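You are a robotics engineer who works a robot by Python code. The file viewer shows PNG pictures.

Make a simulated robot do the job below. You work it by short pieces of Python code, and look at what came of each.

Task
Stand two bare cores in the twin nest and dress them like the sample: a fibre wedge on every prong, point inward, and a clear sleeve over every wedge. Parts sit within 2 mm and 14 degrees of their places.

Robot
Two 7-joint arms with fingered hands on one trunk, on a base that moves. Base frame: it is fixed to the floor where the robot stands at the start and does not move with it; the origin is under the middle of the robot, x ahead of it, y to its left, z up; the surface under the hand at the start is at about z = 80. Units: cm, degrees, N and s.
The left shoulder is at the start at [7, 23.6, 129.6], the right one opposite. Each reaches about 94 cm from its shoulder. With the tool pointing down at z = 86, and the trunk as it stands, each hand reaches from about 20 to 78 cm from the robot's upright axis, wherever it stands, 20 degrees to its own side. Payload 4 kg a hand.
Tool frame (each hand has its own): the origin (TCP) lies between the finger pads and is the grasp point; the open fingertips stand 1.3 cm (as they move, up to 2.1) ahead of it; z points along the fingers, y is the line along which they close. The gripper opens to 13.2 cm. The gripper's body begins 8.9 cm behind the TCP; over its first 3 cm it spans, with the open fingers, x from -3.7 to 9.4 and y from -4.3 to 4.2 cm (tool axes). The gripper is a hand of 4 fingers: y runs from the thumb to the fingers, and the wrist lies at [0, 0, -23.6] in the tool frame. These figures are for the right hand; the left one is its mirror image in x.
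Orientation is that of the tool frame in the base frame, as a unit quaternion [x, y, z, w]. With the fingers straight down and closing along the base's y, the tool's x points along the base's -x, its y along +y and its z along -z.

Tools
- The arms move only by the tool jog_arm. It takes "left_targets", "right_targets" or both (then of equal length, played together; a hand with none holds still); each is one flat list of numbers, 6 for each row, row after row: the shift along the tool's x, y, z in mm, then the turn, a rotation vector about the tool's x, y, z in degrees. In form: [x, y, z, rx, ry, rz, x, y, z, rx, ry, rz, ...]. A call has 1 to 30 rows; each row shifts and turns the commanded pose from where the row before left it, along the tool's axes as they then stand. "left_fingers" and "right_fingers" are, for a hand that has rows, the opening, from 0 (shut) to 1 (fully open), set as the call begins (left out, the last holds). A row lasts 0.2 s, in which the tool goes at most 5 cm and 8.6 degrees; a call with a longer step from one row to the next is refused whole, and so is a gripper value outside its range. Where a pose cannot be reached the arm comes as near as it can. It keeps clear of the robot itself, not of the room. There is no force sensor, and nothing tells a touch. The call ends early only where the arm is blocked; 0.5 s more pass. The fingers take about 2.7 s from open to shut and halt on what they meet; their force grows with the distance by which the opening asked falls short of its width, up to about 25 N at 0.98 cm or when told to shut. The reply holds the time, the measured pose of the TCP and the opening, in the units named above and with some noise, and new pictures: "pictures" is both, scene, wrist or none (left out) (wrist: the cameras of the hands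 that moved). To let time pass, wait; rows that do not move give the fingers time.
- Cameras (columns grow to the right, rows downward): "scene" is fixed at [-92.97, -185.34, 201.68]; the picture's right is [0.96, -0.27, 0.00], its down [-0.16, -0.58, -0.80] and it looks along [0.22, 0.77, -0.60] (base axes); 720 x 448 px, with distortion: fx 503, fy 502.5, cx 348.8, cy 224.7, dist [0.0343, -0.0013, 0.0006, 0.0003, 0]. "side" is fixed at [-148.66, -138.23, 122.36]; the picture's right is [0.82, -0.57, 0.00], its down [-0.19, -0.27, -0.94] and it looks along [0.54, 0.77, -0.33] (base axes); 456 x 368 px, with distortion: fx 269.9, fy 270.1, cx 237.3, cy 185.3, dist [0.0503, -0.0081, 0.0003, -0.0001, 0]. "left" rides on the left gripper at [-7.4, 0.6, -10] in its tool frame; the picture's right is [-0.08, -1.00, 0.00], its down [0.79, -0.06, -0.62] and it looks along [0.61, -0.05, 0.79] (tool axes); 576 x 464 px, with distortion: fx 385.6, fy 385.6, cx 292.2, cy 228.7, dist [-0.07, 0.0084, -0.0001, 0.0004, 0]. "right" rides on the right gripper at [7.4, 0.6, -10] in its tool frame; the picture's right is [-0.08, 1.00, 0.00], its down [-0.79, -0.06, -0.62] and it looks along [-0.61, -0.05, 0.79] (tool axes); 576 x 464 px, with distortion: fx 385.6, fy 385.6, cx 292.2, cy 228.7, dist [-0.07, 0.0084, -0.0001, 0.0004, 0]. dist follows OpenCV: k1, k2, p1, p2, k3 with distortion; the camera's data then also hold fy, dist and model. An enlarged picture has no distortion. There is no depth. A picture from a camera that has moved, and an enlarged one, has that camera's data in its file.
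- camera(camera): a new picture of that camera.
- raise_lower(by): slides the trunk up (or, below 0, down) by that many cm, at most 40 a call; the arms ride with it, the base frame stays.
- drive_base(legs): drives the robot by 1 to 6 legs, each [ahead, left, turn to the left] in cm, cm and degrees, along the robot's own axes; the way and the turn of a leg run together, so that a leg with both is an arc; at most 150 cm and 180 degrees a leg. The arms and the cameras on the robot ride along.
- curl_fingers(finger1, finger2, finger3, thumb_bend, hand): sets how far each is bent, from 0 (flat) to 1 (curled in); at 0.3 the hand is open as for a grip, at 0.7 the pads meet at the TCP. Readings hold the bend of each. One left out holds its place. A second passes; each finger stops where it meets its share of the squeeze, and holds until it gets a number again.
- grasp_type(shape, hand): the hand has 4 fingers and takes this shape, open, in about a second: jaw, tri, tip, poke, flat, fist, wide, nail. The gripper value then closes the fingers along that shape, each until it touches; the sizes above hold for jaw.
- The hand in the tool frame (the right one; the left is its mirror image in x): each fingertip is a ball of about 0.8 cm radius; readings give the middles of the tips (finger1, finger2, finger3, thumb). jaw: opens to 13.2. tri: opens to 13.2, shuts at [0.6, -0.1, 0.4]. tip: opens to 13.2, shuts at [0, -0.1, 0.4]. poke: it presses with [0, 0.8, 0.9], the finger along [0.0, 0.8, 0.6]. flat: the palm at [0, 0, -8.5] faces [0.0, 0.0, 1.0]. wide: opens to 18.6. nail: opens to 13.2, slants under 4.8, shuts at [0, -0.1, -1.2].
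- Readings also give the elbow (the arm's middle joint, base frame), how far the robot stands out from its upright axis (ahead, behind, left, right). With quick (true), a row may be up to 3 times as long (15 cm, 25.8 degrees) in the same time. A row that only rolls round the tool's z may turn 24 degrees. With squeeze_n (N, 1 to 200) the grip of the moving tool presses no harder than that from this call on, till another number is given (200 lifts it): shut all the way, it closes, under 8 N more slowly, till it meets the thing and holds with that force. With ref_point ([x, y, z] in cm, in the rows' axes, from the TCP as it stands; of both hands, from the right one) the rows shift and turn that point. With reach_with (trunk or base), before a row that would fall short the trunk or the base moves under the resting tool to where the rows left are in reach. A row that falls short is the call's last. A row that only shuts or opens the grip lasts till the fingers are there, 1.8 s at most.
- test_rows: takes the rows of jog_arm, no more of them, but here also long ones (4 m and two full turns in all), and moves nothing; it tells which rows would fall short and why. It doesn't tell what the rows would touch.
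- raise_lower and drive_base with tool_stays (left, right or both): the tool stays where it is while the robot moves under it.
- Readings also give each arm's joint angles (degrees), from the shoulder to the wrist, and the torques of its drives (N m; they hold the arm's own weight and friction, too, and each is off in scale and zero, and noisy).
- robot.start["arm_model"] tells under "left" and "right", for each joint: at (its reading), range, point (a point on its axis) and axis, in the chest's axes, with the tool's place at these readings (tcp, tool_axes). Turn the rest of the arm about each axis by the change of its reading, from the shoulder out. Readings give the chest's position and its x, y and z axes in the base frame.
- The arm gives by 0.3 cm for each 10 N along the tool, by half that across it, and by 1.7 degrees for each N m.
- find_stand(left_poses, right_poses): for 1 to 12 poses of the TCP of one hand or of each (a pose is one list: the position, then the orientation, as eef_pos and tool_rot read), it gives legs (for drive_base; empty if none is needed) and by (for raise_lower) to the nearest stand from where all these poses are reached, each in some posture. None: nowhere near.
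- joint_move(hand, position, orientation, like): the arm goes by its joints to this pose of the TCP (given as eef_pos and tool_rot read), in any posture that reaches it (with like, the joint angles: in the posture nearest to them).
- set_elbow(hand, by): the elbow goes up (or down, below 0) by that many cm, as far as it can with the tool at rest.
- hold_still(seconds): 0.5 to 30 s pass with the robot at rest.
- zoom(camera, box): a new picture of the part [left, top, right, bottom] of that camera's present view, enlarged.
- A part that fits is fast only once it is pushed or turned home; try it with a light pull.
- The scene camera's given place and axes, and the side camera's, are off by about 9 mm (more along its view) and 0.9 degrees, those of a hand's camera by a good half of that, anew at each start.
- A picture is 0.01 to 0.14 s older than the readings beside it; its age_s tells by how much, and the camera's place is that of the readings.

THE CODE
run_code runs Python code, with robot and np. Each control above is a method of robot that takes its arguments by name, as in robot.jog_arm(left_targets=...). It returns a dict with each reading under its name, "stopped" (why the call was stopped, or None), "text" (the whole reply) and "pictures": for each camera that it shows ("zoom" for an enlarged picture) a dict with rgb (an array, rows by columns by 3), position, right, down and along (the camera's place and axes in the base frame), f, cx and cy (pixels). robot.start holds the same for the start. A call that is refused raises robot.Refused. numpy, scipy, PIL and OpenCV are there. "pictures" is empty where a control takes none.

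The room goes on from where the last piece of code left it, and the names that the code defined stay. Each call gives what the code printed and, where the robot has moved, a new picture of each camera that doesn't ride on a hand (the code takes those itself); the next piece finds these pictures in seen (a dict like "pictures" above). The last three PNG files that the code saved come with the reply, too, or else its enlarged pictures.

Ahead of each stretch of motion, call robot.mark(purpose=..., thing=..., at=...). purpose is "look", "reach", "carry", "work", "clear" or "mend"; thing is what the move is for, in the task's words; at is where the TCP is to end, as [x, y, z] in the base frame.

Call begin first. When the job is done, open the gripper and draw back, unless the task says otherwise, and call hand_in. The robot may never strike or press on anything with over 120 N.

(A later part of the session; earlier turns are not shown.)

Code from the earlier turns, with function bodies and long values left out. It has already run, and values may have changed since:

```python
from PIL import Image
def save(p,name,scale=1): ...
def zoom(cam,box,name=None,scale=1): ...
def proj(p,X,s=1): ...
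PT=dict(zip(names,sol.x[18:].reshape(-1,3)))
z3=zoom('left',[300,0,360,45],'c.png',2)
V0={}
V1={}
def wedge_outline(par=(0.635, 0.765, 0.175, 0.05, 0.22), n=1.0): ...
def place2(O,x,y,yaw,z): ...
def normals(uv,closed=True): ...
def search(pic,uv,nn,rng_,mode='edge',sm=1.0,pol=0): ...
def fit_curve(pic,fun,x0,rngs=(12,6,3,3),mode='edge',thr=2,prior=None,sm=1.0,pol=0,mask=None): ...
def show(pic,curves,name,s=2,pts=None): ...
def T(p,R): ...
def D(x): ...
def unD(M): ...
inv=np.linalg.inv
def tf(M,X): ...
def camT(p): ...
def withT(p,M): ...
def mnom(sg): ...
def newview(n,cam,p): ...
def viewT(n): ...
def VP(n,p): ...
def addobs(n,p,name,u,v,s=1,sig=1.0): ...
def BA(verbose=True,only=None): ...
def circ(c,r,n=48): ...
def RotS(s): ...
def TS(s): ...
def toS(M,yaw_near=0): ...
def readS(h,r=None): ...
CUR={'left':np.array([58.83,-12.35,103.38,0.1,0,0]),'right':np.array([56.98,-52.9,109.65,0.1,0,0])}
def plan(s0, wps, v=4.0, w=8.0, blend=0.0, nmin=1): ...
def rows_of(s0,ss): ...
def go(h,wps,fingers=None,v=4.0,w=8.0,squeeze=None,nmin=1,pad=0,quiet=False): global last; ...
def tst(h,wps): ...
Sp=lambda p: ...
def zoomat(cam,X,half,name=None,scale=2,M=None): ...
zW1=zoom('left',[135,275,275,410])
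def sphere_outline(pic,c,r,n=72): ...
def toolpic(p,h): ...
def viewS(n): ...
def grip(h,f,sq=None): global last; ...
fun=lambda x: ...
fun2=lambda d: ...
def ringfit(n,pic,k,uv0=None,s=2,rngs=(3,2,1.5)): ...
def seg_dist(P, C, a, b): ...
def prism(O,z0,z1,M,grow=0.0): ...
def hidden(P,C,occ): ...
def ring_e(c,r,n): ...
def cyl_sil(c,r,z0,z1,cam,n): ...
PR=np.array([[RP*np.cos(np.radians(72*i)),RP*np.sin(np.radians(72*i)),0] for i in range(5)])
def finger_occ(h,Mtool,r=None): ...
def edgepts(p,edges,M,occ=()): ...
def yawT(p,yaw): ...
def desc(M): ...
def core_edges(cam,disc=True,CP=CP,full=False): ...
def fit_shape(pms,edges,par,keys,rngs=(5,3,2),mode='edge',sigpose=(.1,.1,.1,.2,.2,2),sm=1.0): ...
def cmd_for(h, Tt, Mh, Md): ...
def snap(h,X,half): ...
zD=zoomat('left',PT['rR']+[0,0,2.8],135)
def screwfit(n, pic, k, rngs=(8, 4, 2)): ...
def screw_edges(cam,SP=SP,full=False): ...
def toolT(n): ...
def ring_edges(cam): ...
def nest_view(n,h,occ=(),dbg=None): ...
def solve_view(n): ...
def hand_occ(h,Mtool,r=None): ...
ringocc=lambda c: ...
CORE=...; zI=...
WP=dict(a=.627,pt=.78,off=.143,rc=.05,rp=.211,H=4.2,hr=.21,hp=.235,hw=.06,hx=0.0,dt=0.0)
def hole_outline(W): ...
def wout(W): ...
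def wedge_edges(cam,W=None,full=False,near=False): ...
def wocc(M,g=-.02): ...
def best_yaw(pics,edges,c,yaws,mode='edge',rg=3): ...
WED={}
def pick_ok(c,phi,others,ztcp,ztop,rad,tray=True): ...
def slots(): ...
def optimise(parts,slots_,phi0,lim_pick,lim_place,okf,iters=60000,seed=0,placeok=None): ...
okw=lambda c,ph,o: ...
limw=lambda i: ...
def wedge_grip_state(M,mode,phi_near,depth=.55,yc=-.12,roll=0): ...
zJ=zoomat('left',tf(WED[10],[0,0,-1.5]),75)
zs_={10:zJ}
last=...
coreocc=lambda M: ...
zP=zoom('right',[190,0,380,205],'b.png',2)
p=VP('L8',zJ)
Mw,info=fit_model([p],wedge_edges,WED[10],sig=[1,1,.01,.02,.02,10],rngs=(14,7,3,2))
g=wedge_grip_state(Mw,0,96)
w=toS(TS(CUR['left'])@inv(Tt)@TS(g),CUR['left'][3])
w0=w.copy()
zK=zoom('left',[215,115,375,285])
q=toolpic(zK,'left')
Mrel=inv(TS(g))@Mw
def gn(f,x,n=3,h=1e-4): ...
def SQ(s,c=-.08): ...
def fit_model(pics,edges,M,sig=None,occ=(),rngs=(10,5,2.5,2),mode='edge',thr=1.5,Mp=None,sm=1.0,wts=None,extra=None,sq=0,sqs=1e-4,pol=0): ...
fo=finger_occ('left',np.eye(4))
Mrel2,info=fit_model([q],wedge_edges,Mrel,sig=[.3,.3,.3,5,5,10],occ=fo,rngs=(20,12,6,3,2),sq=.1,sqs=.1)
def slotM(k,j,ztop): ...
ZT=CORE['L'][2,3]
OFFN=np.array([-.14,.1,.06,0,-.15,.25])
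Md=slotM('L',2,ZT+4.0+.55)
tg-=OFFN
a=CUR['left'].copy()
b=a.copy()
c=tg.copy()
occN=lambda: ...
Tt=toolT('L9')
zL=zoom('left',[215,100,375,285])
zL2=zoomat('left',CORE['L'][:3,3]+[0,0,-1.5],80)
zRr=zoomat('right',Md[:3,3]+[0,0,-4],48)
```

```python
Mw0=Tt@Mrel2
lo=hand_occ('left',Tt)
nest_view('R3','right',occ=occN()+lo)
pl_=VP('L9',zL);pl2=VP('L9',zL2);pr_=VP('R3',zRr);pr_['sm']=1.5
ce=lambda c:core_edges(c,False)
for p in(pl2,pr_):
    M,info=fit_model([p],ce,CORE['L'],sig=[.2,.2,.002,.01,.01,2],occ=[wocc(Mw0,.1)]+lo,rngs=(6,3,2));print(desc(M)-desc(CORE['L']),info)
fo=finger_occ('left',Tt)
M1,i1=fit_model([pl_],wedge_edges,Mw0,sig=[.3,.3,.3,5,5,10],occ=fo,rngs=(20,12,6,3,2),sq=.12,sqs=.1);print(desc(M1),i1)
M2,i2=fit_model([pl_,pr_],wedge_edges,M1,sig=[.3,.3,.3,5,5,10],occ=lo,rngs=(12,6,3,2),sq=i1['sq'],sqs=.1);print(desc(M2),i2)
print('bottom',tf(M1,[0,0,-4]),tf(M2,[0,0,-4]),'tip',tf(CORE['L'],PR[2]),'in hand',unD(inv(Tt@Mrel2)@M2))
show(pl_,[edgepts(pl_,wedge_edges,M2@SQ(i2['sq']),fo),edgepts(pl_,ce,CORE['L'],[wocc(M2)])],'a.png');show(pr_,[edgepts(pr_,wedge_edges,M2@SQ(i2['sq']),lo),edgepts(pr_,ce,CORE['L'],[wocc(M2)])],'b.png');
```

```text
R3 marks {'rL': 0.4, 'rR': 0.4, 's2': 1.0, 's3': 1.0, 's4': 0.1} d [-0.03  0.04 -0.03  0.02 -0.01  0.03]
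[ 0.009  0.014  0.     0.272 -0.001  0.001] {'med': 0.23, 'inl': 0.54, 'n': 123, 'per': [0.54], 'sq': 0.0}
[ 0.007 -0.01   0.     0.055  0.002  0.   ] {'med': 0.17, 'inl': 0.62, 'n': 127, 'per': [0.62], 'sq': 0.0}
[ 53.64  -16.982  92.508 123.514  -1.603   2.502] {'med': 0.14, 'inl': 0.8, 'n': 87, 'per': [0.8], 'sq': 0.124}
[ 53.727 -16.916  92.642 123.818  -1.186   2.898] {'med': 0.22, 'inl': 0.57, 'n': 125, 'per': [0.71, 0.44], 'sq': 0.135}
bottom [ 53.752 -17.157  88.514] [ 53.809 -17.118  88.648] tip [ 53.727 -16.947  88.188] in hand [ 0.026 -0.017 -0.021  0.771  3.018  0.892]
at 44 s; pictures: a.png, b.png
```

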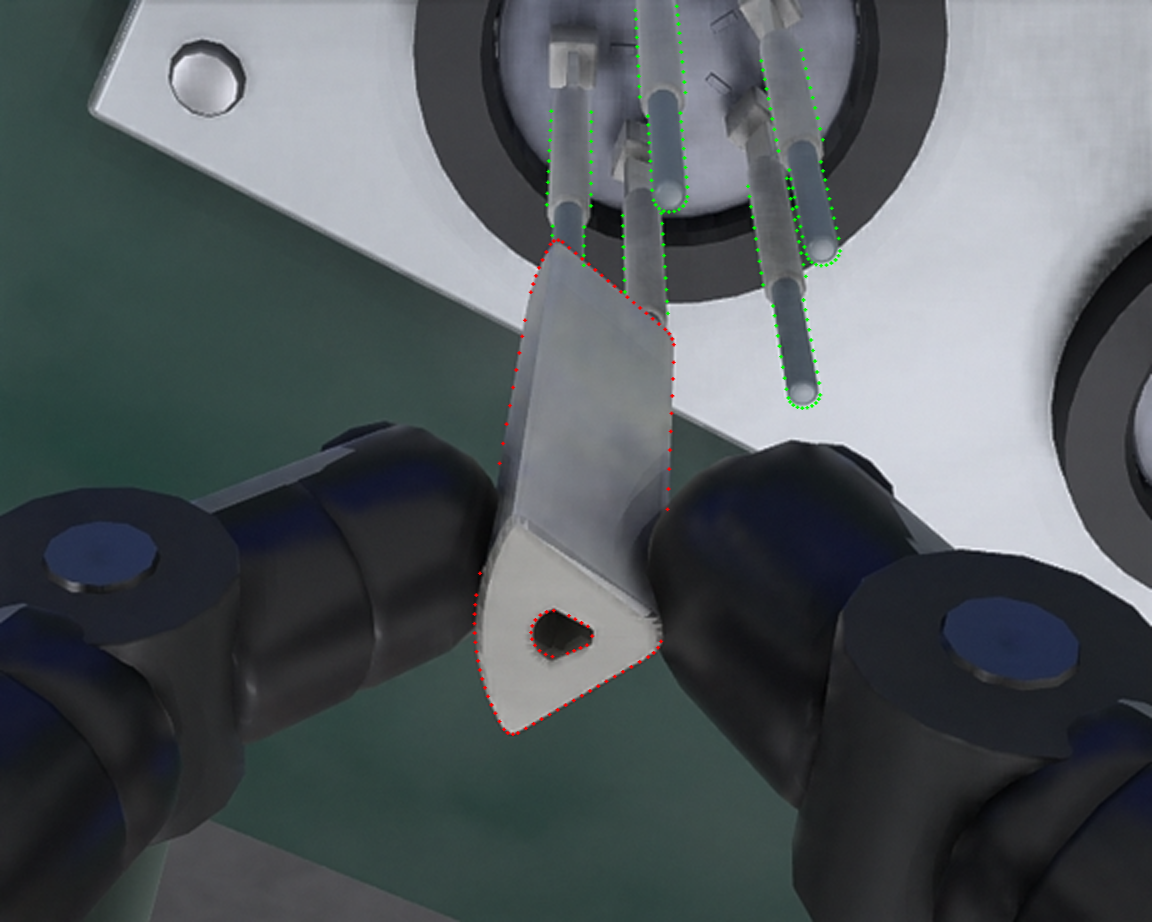

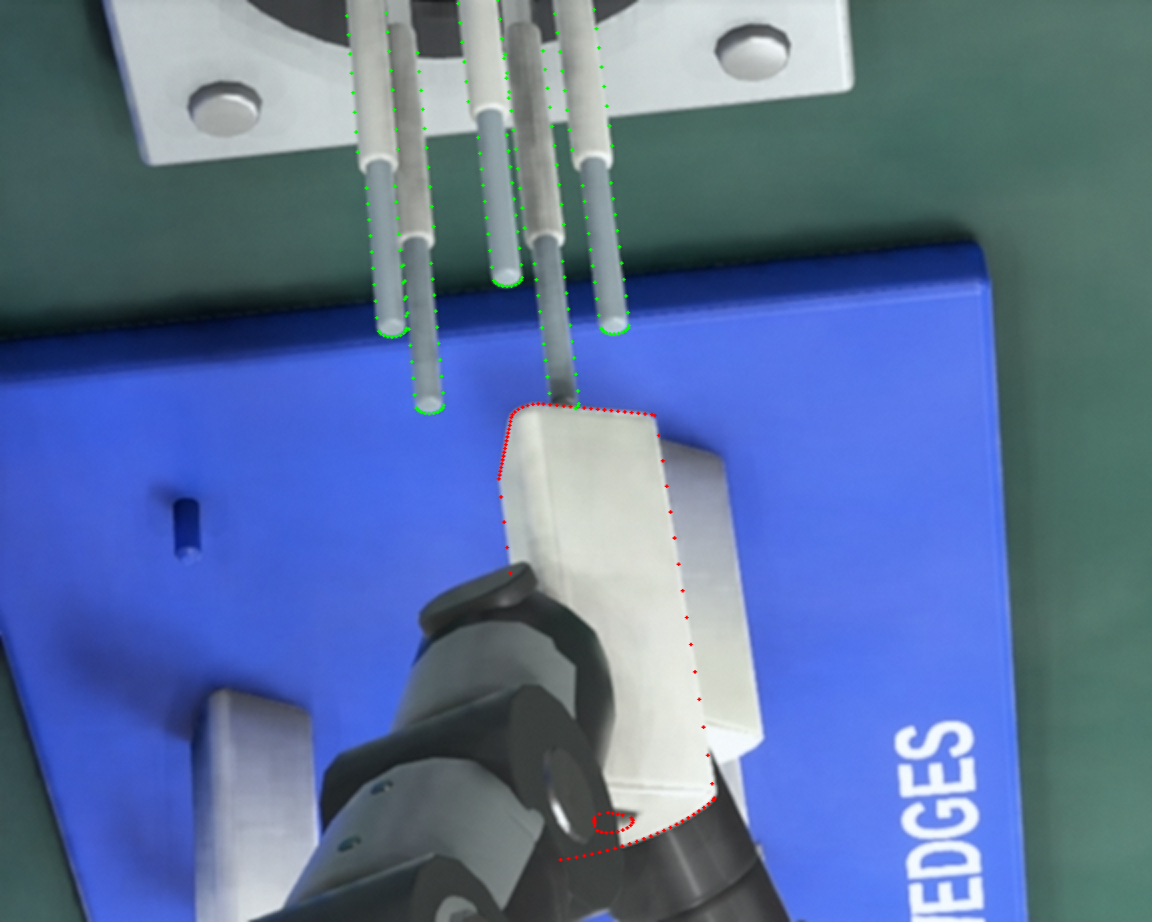

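```python
def we_sq(c,P):
    S_=SQ(P['sq']);Pp,t,k=wedge_edges(tf(inv(S_),c),P,True);return tf(S_,Pp)*[1,P['sy'],1],t,k
r=fit_shape([([pl_,pr_],M2,lo)],we_sq,{**WP,'sq':.13,'sy':1.0},['sq','sy','H','dt'],rngs=(5,3,2),sigpose=(.3,.3,.3,3,3,3));print(r)
r=fit_shape([([pl_,pr_],M2,lo)],we_sq,{**WP,'sq':.13,'sy':1.0},['sq','H','dt','off','a','rc'],rngs=(5,3,2),sigpose=(.3,.3,.3,3,3,3));print(r)
pms=[]
for i,z in zs_.items():
    p=VP('L8',z);M,info=fit_model([p],wedge_edges,WED[i],sig=[1,1,.3,.05,.05,10],rngs=(14,7,3,2));print(i,desc(M)-desc(WED[i]),info)
for i,(n,z) in [(3,('L0',z3)),(5,('L1',V1['wa'])),(10,('L1',V1['wa'])),(2,('L0',V0['w2'])),(3,('L2',zW1))]:
    p=VP(n,z);M,info=fit_model([p],wedge_edges,WED[i],sig=[1,1,1,.05,.05,10],rngs=(4,3,2));print(i,desc(M)-desc(WED[i]),info)
```

```text
med 0.1534330007218182 [[-0.002 -0.003  0.016  0.021 -0.036 -0.058]]
{'sq': 0.1338, 'sy': 0.9942, 'H': 4.0004, 'dt': 0.077}
med 0.14092895511483422 [[-0.005  0.014 -0.008 -0.444  0.156  0.604]]
{'sq': 0.1116, 'H': 3.9785, 'dt': 0.0512, 'off': 0.1413, 'a': 0.6144, 'rc': -0.0012}
10 [-0.076 -0.013 -0.121 -0.291 -0.001  0.017] {'med': 0.11, 'inl': 0.7, 'n': 83, 'per': [0.7], 'sq': 0.0}
9 [-0.093  0.042 -0.134 -0.735  0.014 -0.007] {'med': 0.1, 'inl': 0.62, 'n': 74, 'per': [0.62], 'sq': 0.0}
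8 [-0.094  0.099 -0.14  -0.877  0.024 -0.026] {'med': 0.12, 'inl': 0.75, 'n': 89, 'per': [0.75], 'sq': -0.0}
5 [-0.105 -0.014 -0.094  0.424  0.027 -0.004] {'med': 0.12, 'inl': 0.75, 'n': 87, 'per': [0.75], 'sq': -0.0}
3 [ 0.021 -0.017  0.001  0.334  0.008 -0.021] {'med': 0.07, 'inl': 0.29, 'n': 34, 'per': [0.29], 'sq': -0.0}
5 [-0.194  0.12  -0.337  0.013  0.008  0.015] {'med': 0.08, 'inl': 0.9, 'n': 106, 'per': [0.9], 'sq': 0.0}
10 [-0.119  0.111 -0.282 -0.389 -0.006  0.011] {'med': 0.06, 'inl': 0.84, 'n': 98, 'per': [0.84], 'sq': 0.0}
2 [-0.085  0.007 -0.452 -0.123  0.035 -0.006] {'med': 0.09, 'inl': 0.89, 'n': 107, 'per': [0.89], 'sq': -0.0}
3 [-0.291  0.055 -0.153  2.115 -0.003 -0.013] {'med': 0.15, 'inl': 0.68, 'n': 85, 'per': [0.68], 'sq': 0.0}
at 44 s; pictures: none, as the robot has not moved
```

```python
def fit_shape(pms,edges,par,keys,rngs=(5,3,2),mode='edge',sigpose=(.1,.1,.1,.2,.2,2),sm=1.0,psig=.1):
    par=dict(par);n=len(keys);x=np.r_[[par[k] for k in keys],np.zeros(6*len(pms))];x0=x.copy()
    for rg in rngs:
        ms=[]
        for j,(ps_,M,occ) in enumerate(pms):
          for p in ps_:
            Mc=M@D(x[n+6*j:n+6*j+6]);C=np.array(p['position']);cl=tf(inv(Mc),C)
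            P,t,k=edges(cl,{**par,**dict(zip(keys,x))});Pw=tf(Mc,P);k=k&~hidden(Pw,C,occ);uv=proj(p,Pw)
            tt=proj(p,tf(Mc,P+t*1e-3))-uv;tt/=np.linalg.norm(tt,axis=1)[:,None]+1e-12;nn=np.c_[tt[:,1],-tt[:,0]]
            m,s=search(p,uv,nn,rg,mode,p.get('sm',sm));k&=s>1.5;ms.append((j,p,M,cl,k,m,nn))
        def data(x):
            pp={**par,**dict(zip(keys,x))}
            return np.concatenate([((proj(p,tf(M@D(x[n+6*j:n+6*j+6]),edges(cl,pp)[0]))-m)*nn).sum(1)[k] for j,p,M,cl,k,m,nn in ms])
        for c in(rg/2,rg/5,rg/5):
            w=1/np.sqrt(1+(data(x)/max(c,.4))**2)
            x,J=gn(lambda x:np.r_[data(x)*w,(x[n:].reshape(-1,6)/sigpose).ravel()*.5,(x-x0)[:n]/psig*.5],x,1)
    print('med',np.median(np.abs(data(x))),x[n:].reshape(-1,6).round(2).tolist())
    return {k:round(float(v),4) for k,v in zip(keys,x)}
pms=[]
for i,n,z in [(10,'L8',zs_[10]),(9,'L8',zs_[9]),(8,'L8',zs_[8]),(5,'L8',zs_[5]),(5,'L1',V1['wa']),(10,'L1',V1['wa']),(2,'L0',V0['w2']),(4,'L0',V0['w4'])]:
    p=VP(n,z);M,info=fit_model([p],wedge_edges,WED[i],sig=[1,1,.001,.01,.01,10],rngs=(10,5,3,2));pms.append(([p],M,[]))
r=fit_shape(pms,lambda c,P:wedge_edges(c,P,True),WP,['a','pt','off','rc','rp','H','hr','hp','hw','dt'],rngs=(4,3,2),sigpose=(.1,.1,.0005,.005,.005,5),psig=.03);print(r);WP.update(r)
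M1,i1=fit_model([pl_],wedge_edges,M2,sig=[.3,.3,.3,5,5,10],occ=fo,rngs=(6,3,2),sq=.12,sqs=.1);print(desc(M1),i1)
M2,i2=fit_model([pl_,pr_],wedge_edges,M1,sig=[.3,.3,.3,5,5,10],occ=lo,rngs=(6,3,2),sq=i1['sq'],sqs=.1);print(desc(M2),i2)
print('bottom',tf(M1,[0,0,-4]),tf(M2,[0,0,-4]),'tip',tf(CORE['L'],PR[2]))
# where the prong sits in the hole, from the sample
zSm=zoomat('right',PT['t1']+[.8,0,-2],48,'a.png',2)
```

```text
med 0.10894663649690403 [[0.01, 0.0, 0.0, -0.0, 0.0, 0.11], [0.0, 0.01, 0.0, 0.0, 0.0, 0.12], [0.0, 0.0, -0.0, 0.0, -0.0, 0.68], [0.0, 0.0, 0.0, -0.0, 0.0, 0.21], [-0.0, 0.0, -0.0, 0.0, 0.0, 0.1], [0.0, 0.01, 0.0, 0.0, 0.0, 0.42], [-0.01, -0.0, -0.0, 0.0, 0.0, -0.07], [0.01, 0.01, -0.0, -0.0, -0.0, 0.63]]
{'a': 0.6152, 'pt': 0.8014, 'off': 0.1284, 'rc': 0.0712, 'rp': 0.224, 'H': 3.9427, 'hr': 0.186, 'hp': 0.2686, 'hw': 0.0566, 'dt': 0.0526}
[ 53.694 -16.943  92.593 123.658  -1.679   2.482] {'med': 0.17, 'inl': 0.75, 'n': 81, 'per': [0.75], 'sq': 0.123}
[ 53.695 -16.941  92.598 123.614  -1.735   2.465] {'med': 0.23, 'inl': 0.61, 'n': 129, 'per': [0.76, 0.45], 'sq': 0.124}
bottom [ 53.811 -17.116  88.599] [ 53.816 -17.113  88.603] tip [ 53.727 -16.947  88.188]
at 44 s; pictures: a.png
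```

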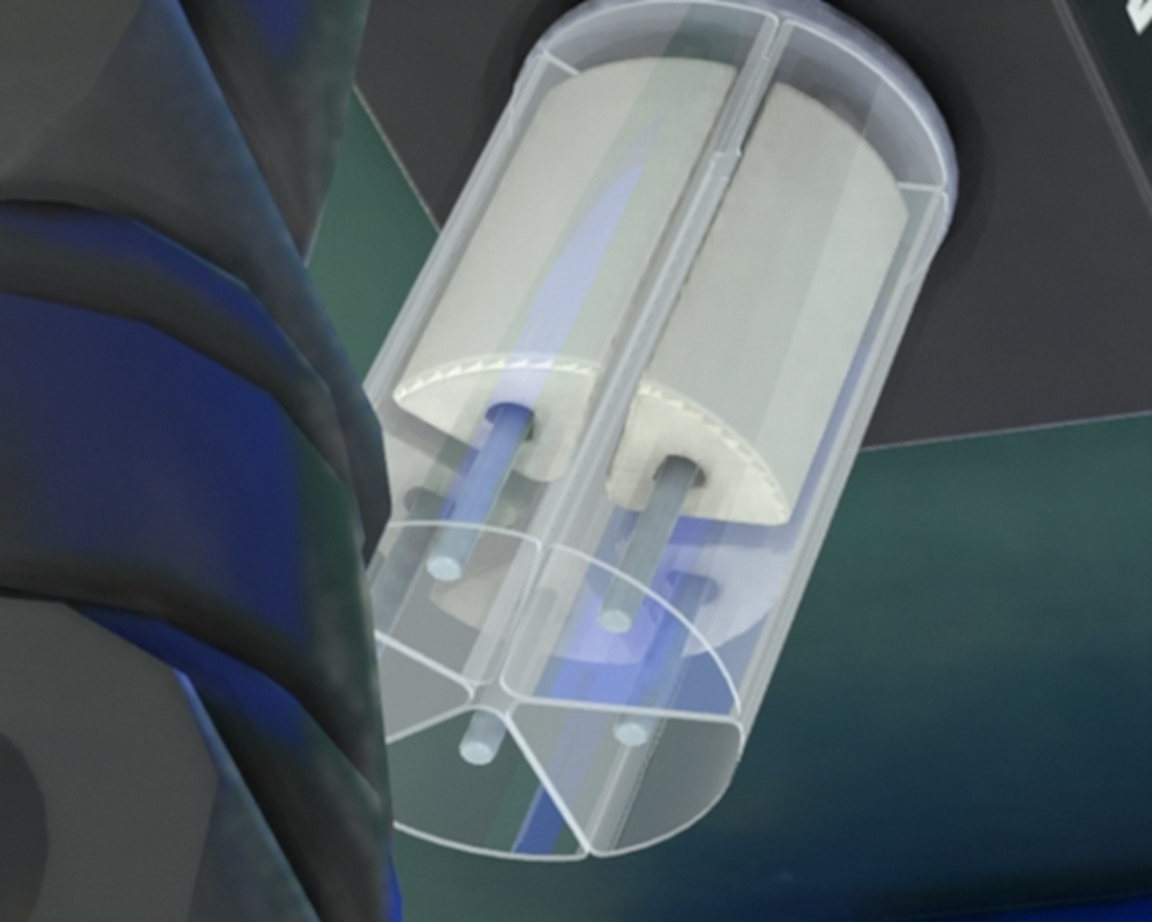

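```python
HX=-.04
def wedge_goal(k,j,zbot,dx=0,dy=0):
    M=slotM(k,j,zbot+WP['H']+.03);return M@T([-HX+dx,dy,0],np.eye(3))
w=cmd_for('left',Tt,M2,wedge_goal('L',2,ZT+.2));print(w-CUR['left'])
Mrel=inv(Tt)@M2;SQL=i2['sq']
go('left',[w],v=.25,w=1.5,pad=2)
NV=[10]
PLACED={}
def placed_occ(): return [wocc(M) for M in PLACED.values()]
def measure_wedge(k,j,Mrel,sq,pics=True,rngs=(14,7,3,2),right=True):
    NV[0]+=1;n='L%d'%NV[0];Tt=TS(readS('left'))
    nest_view(n,'left',occ=occN()+[wocc(Tt@Mrel,.1)]+placed_occ());Tt=toolT(n)
    zL=zoom('left',[215,100,375,285]);zc_=zoomat('left',CORE[k][:3,3]+[0,0,-1.5],85)
    p1=VP(n,zL);p2=VP(n,zc_);fo=finger_occ('left',Tt);lo=hand_occ('left',Tt)
    M,info=fit_model([p1],wedge_edges,Tt@Mrel,sig=[.2,.2,.2,5,5,10],occ=fo+occN(),rngs=rngs,sq=sq,sqs=.05)
    oc=[wocc(M,.05)]+lo+placed_occ();ps_=[p2]
    if right:
        nr='R%d'%NV[0];nest_view(nr,'right',occ=occN()+lo+placed_occ()+[wocc(M)])
        p3=VP(nr,zoomat('right',tf(CORE[k],PR[j])+[0,0,.3],48));p3['sm']=1.5;ps_.append(p3)
    Mc,ic=fit_model(ps_,ce,CORE[k],sig=[.1,.1,.002,.01,.01,3],occ=oc,rngs=(8,4,2))
    print('core moved',(desc(Mc)-desc(CORE[k]))[:4],ic['per'])
    if ic['inl']>.3: CORE[k]=yawT(Mc[:3,3]*[1,1,0]+[0,0,ZT],desc(Mc)[3])
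    rel=lambda M:inv(slotM(k,j,ZT))@M
    def rep(t,M,info):
        Rr=rel(M);b=tf(Rr,[HX,0,-WP['H']-.03]);tp=tf(Rr,[HX,0,0]);d=desc(Rr);tipx=b+(tp-b)*(0-b[2])/(tp[2]-b[2])
        print(t,'foot',b.round(3),'at tip level',tipx[:2].round(3),'yaw,lean',d[3:].round(1),info['per'],info['sq'])
    rep('left  ',M,info)
    if right:
        M_,i_=fit_model([p1,p3],wedge_edges,M,sig=[.2,.2,.2,5,5,10],occ=lo+occN(),rngs=(6,3,2),sq=info['sq'],sqs=.05);rep('stereo',M_,i_)
        if i_['per'][0]>info['per'][0]-.1: M,info=M_,i_
    print('slip',unD(inv(Mrel)@inv(Tt)@M).round(2),'tool-cmd',(viewS(n)-CUR['left']).round(2))
    if pics:
        ims=[show(p,[edgepts(p,wedge_edges,M@SQ(info['sq']),lo),edgepts(p,ce,CORE[k],oc)],None,1.25) for p in [p1]+ps_[1:]]
        Image.fromarray(np.hstack([i[:576] for i in ims])).save('a.png')
    return Tt,M,info['sq']
Tt,Mw,SQL=measure_wedge('L',2,Mrel,SQL)
```

```text
[ 0.003  0.038 -0.241 -0.605 -3.008  0.23 ]
left cmd [ 53.94 -17.04  92.09  30.26  -3.45  -0.35] read-cmd [ 0.05  0.13  0.02 -0.1   0.21  0.07] w 0.87 j [100.3, 10.5, -113.3, 107.4, -69.5, 5.0, -54.7] t 45.2
L11 marks {'rL': 0.3, 'rR': 0.5, 's4': 0.2} d [-0.    0.04  0.   -0.02 -0.   -0.04]
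R11 marks {'rL': 0.3, 'rR': 0.4, 's1': 1.9, 's2': 1.0, 's3': 0.7, 's4': 0.7} d [-0.02  0.03 -0.05 -0.01  0.03  0.07]
core moved [ 0.     0.008 -0.002  0.057] [0.56, 0.61]
left   foot [-0.115  0.037  0.23 ] at tip level [-0.116  0.037] yaw,lean [ 0.   0.4 -0.1] [0.75] 0.121
stereo foot [-0.114  0.029  0.245] at tip level [-0.116  0.03 ] yaw,lean [-0.2  0.4 -0.1] [0.71, 0.36] 0.121
slip [ 0.    0.02 -0.02 -0.    0.04 -0.12] tool-cmd [-0.1   0.03  0.05 -0.14  0.24  0.19]
at 45 s; pictures: scene, side, a.png
```

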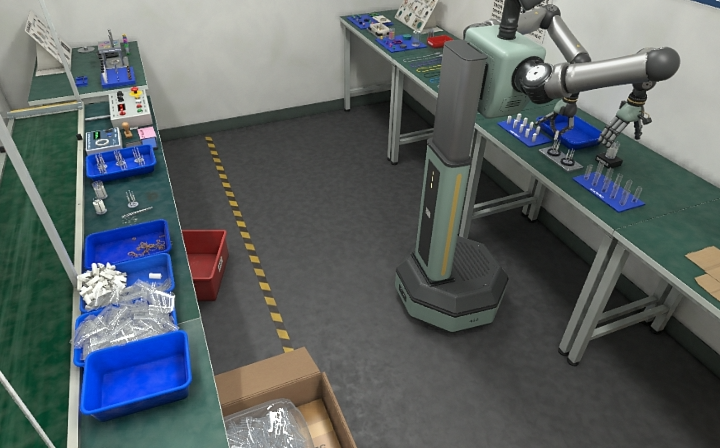

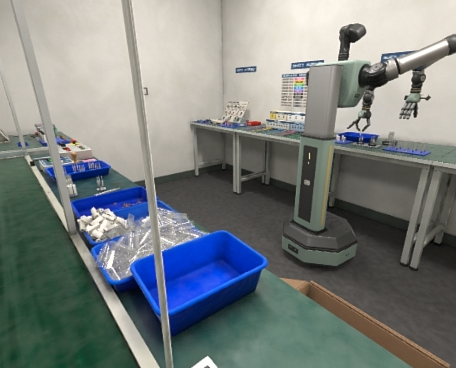

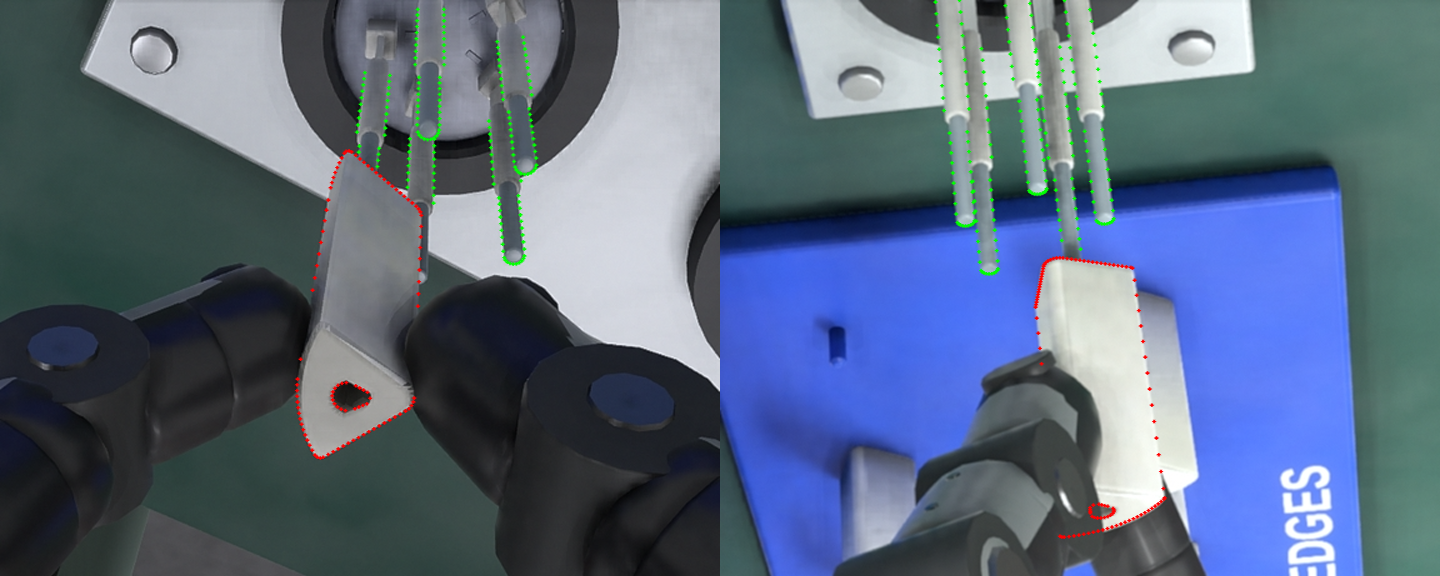

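```python
def foot_err(k,j,M):
    Rr=inv(slotM(k,j,ZT))@M;b=tf(Rr,[HX,0,-WP['H']-.03]);tp=tf(Rr,[HX,0,0]);zz_=min(b[2],0) if b[2]<0 else b[2]
    return slotM(k,j,ZT)[:3,:3]@np.r_[b[:2],0],b[2]
e,hb=foot_err('L',2,Mw);Mrel=inv(Tt)@Mw
w=CUR['left'].copy();w[:3]-=e;w[2]-=.1
go('left',[w],v=.25,pad=2)
Tt,Mw,SQL=measure_wedge('L',2,Mrel,SQL,pics=False)
```

```text
left cmd [ 53.9  -16.93  91.99  30.26  -3.45  -0.35] read-cmd [ 0.02 -0.09 -0.01 -0.1   0.21  0.07] w 0.87 j [100.3, 10.5, -113.3, 107.5, -69.4, 4.8, -54.6] t 46.1
L12 marks {'rL': 2.7, 'rR': 0.5, 's2': 2.7, 's4': 0.8} d [ 0.04  0.03  0.09  0.06  0.07 -0.2 ]
R12 marks {'rL': 0.9, 'rR': 0.7, 's1': 0.2, 's2': 0.8, 's3': 0.7, 's4': 0.4} d [ 0.08 -0.07  0.06  0.05  0.09 -0.04]
core moved [-0.003 -0.005 -0.001  0.05 ] [0.51, 0.65]
left   foot [-0.061  0.092  0.125] at tip level [-0.062  0.092] yaw,lean [ 0.3  0.4 -0. ] [0.7] 0.121
stereo foot [-0.063  0.074  0.159] at tip level [-0.064  0.074] yaw,lean [-0.1  0.4 -0.1] [0.75, 0.42] 0.124
slip [ 0.   -0.02  0.02 -0.01  0.01  0.06] tool-cmd [-0.15 -0.08  0.04 -0.04  0.29  0.18]
at 46 s; pictures: scene, side, 230_zoom.png, 231_zoom.png, 233_zoom.png
```

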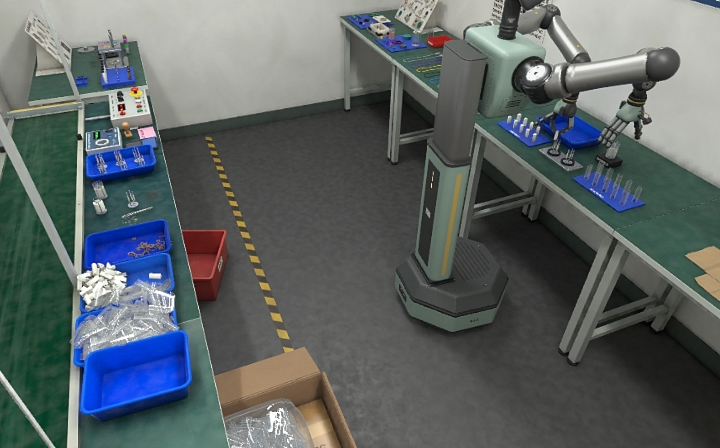

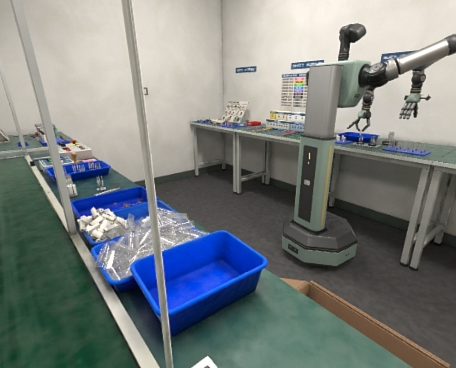

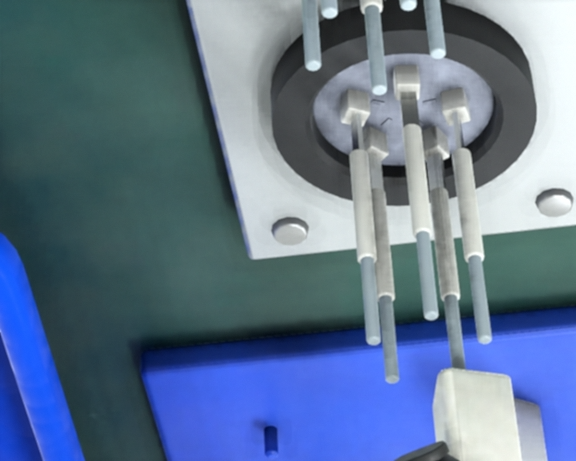

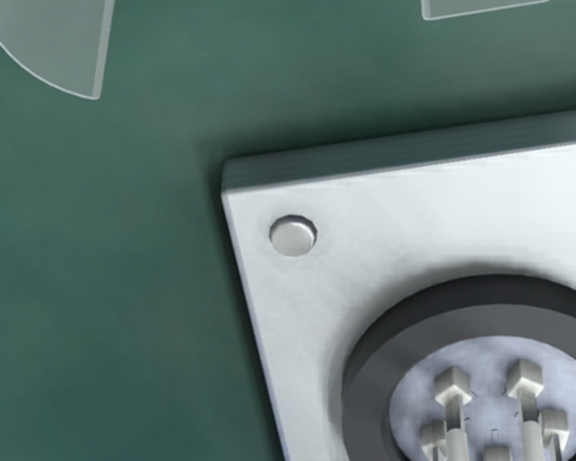

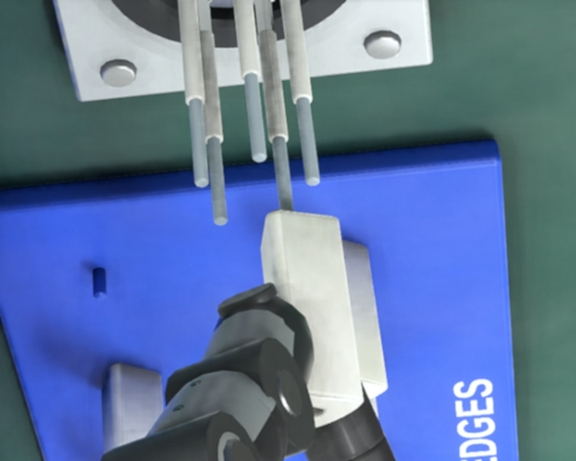

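```python
def blank(): Image.fromarray(np.zeros((8,8,3),'uint8')).save('a.png')
e,hb=foot_err('L',2,Mw);Mrel=inv(Tt)@Mw;print(e,hb)
w=CUR['left'].copy();w[:3]-=e*1.1;w[2]-=.03
go('left',[w],v=.25,pad=2)
Tt,Mw,SQL=measure_wedge('L',2,Mrel,SQL,pics=False);blank()
```

```text
[-0.028 -0.093  0.   ] 0.15936386316404372
left cmd [ 53.93 -16.82  91.96  30.26  -3.45  -0.35] read-cmd [ 0.02 -0.03  0.06 -0.1   0.21  0.07] w 0.87 j [100.3, 10.8, -113.3, 107.8, -69.4, 4.8, -54.6] t 46.8
L13 marks {'rL': 2.5, 's3': 3.5, 's4': 0.8, 'rR': 0.8, 's2': 0.7} d [0.09 0.07 0.11 0.   0.02 0.04]
R13 marks {'rL': 0.9, 'rR': 0.7, 's2': 0.8, 's3': 0.6, 's4': 0.2} d [ 0.09 -0.06  0.05  0.06  0.08 -0.04]
core moved [ 0.002 -0.013  0.    -0.102] [0.6, 0.6]
left   foot [0.089 0.009 0.176] at tip level [0.088 0.009] yaw,lean [ 0.2  0.4 -0. ] [0.71] 0.12
stereo foot [ 0.088 -0.001  0.199] at tip level [ 0.086 -0.   ] yaw,lean [ 0.5  0.4 -0.1] [0.67, 0.31] 0.123
slip [ 0.    0.01 -0.01  0.09  0.08  0.56] tool-cmd [-0.18 -0.02  0.12 -0.14  0.22  0.12]
at 47 s; pictures: scene, side, a.png
```

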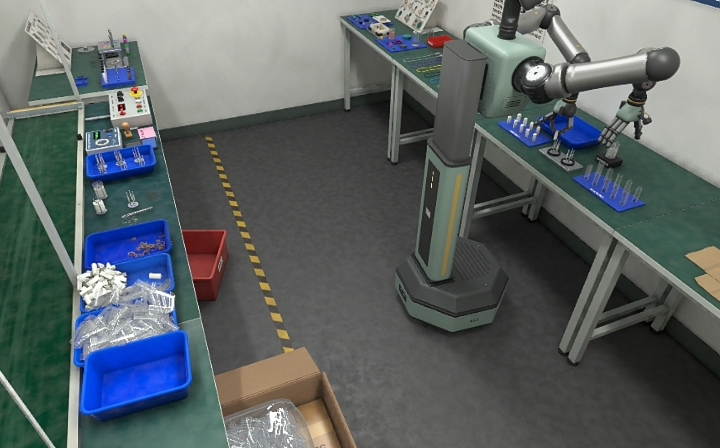

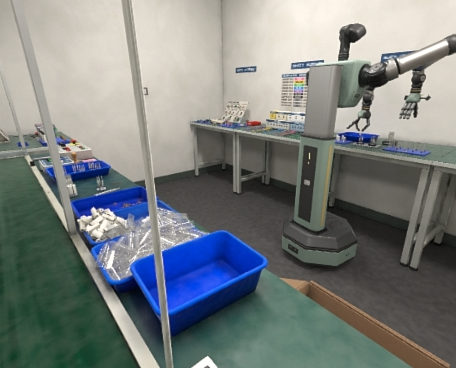

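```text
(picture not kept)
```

```python
Mrel=inv(Tt)@Mw
w0=CUR['left']+[.02,-.09,-.12,0,0,0];w=w0+[0,0,-.4,0,0,0]
go('left',[w0,w],v=.15,pad=1)
Tt,Mw,SQL=measure_wedge('L',2,Mrel,SQL)
```

```text
left cmd [ 53.95 -16.91  91.44  30.26  -3.45  -0.35] read-cmd [ 0.07 -0.02  0.06 -0.1   0.21  0.07] w 0.87 j [99.7, 10.5, -113.7, 107.0, -69.1, 4.4, -55.0] t 48.1
L14 marks {'rL': 1.1, 's2': 0.6, 's4': 0.4} d [ 0.11  0.05  0.01 -0.05 -0.01 -0.04]
R14 marks {'rL': 0.9, 'rR': 1.5, 's1': 1.7, 's2': 1.0, 's3': 0.3, 's4': 0.5} d [ 0.08 -0.06  0.04  0.02  0.12 -0.  ]
core moved [-0.004  0.015  0.001 -0.095] [0.51, 0.61]
left   foot [-0.067 -0.061 -0.212] at tip level [-0.066 -0.061] yaw,lean [ 0.2  0.3 -0. ] [0.79] 0.123
stereo foot [-0.067 -0.033 -0.258] at tip level [-0.065 -0.032] yaw,lean [-0.   0.3  0.1] [0.76, 0.42] 0.115
slip [-0.    0.04 -0.05 -0.24 -0.08 -0.59] tool-cmd [-0.07 -0.02  0.23 -0.1   0.18  0.11]
at 48 s; pictures: scene, side, a.png
```

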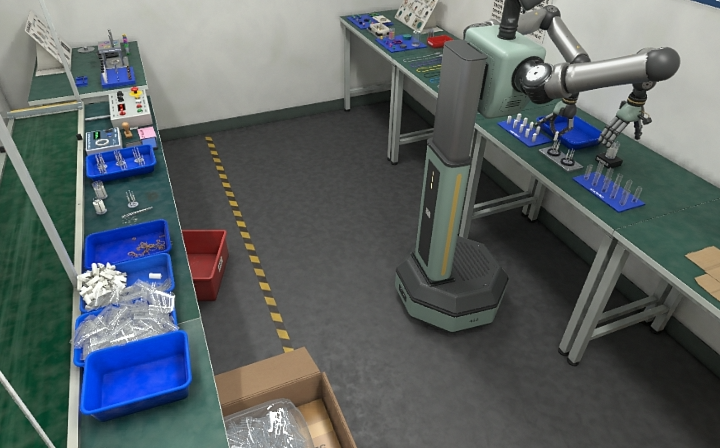

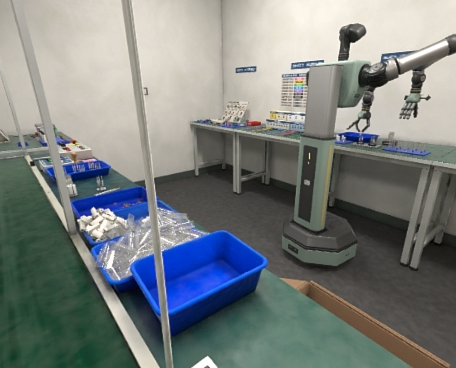

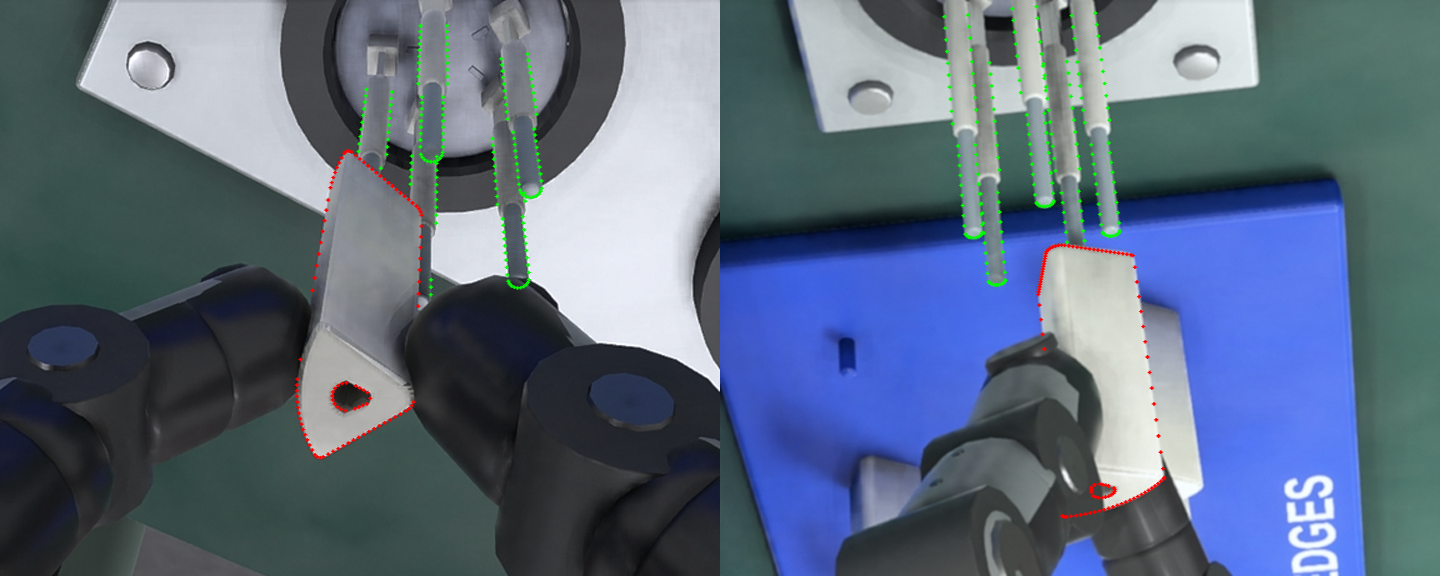

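```python
Mrel=inv(Tt)@Mw;e,hb=foot_err('L',2,Mw)
w0=CUR['left'].copy();w0[:3]-=e;w0[2]-=.5;w=w0.copy();w[2]=CUR['left'][2]-(2.35+hb)+.05
go('left',[w0,w],v=.35,pad=1)
Tt,Mw,SQL=measure_wedge('L',2,Mrel,SQL);print(tf(Tt,last['left_fingertips'])[:,2]-ZT)
```

```text
left cmd [ 53.89 -16.88  89.4   30.26  -3.45  -0.35] read-cmd [ 0.06  0.02  0.05 -0.1   0.21  0.07] w 0.87 j [97.6, 9.9, -115.1, 105.7, -67.9, 2.3, -55.7] t 50.0
L15 marks {'rL': 0.4, 'rR': 0.6, 's4': 0.5} d [ 0.1  -0.03 -0.05  0.02  0.   -0.06]
R15 marks {'rL': 0.9, 'rR': 1.5, 's1': 1.6, 's2': 0.7, 's3': 0.2, 's4': 0.5} d [ 0.08 -0.06  0.04  0.01  0.12  0.  ]
core moved [0.    0.003 0.001 0.114] [0.49, 0.59]
left   foot [-0.003 -0.02  -2.308] at tip level [ 0.006 -0.024] yaw,lean [-0.2  0.2 -0.1] [0.71] 0.122
stereo foot [-0.003 -0.001 -2.343] at tip level [0.008 0.001] yaw,lean [-0.   0.3  0.1] [0.76, 0.47] 0.119
slip [-0.   -0.01  0.01  0.    0.    0.1 ] tool-cmd [-0.07 -0.02  0.18 -0.13  0.12  0.19]
[2.285 0.886 2.651 1.031]
at 50 s; pictures: scene, side, a.png
```

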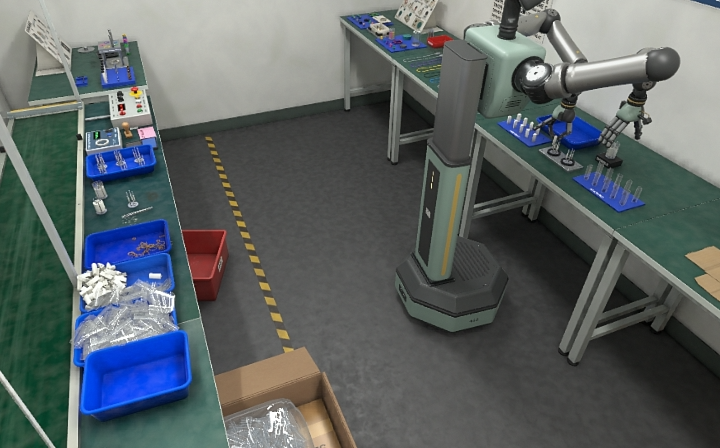

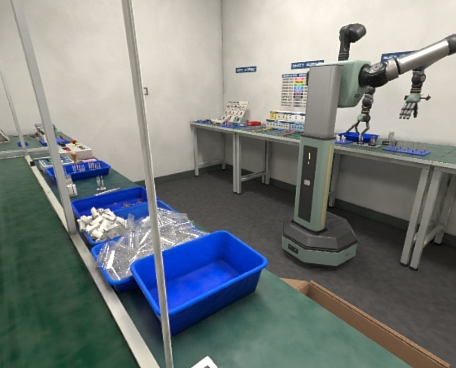

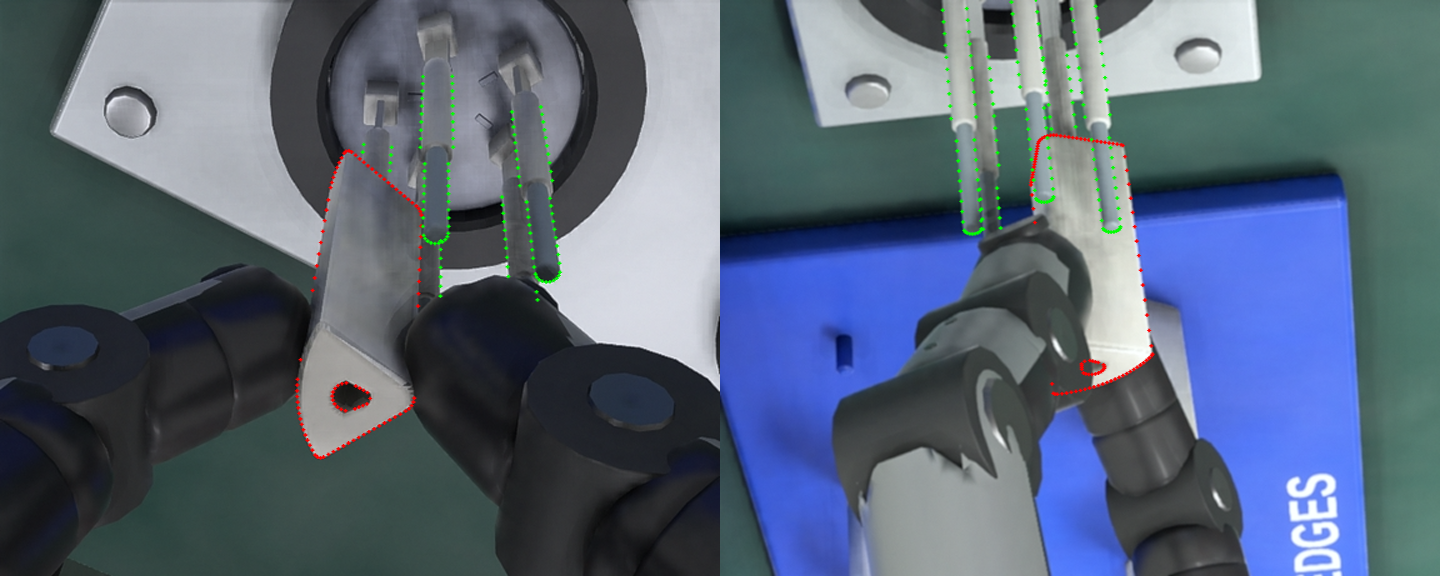

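```python
robot.mark(purpose='clear',thing='fibre wedge',at=[float(x) for x in CUR['left'][:3]+[0,0,2]])
grip('left',.15)
zL=zoomat('left',CORE['L'][:3,3]+[0,0,-2],110,'a.png',1.5);zRr=zoomat('right',CORE['L'][:3,3]+[0,0,-2.5],48,'b.png',1.5)
zoomat('scene',CORE['L'][:3,3]+[0,0,-2.5],12,'c.png',1.2);
```

```text
left width 1.83 tips [0.06, 1.85, 0.58] [0.04, -1.88, 0.33] None t 51.5
at 52 s; pictures: scene, side, a.png, b.png, c.png
```

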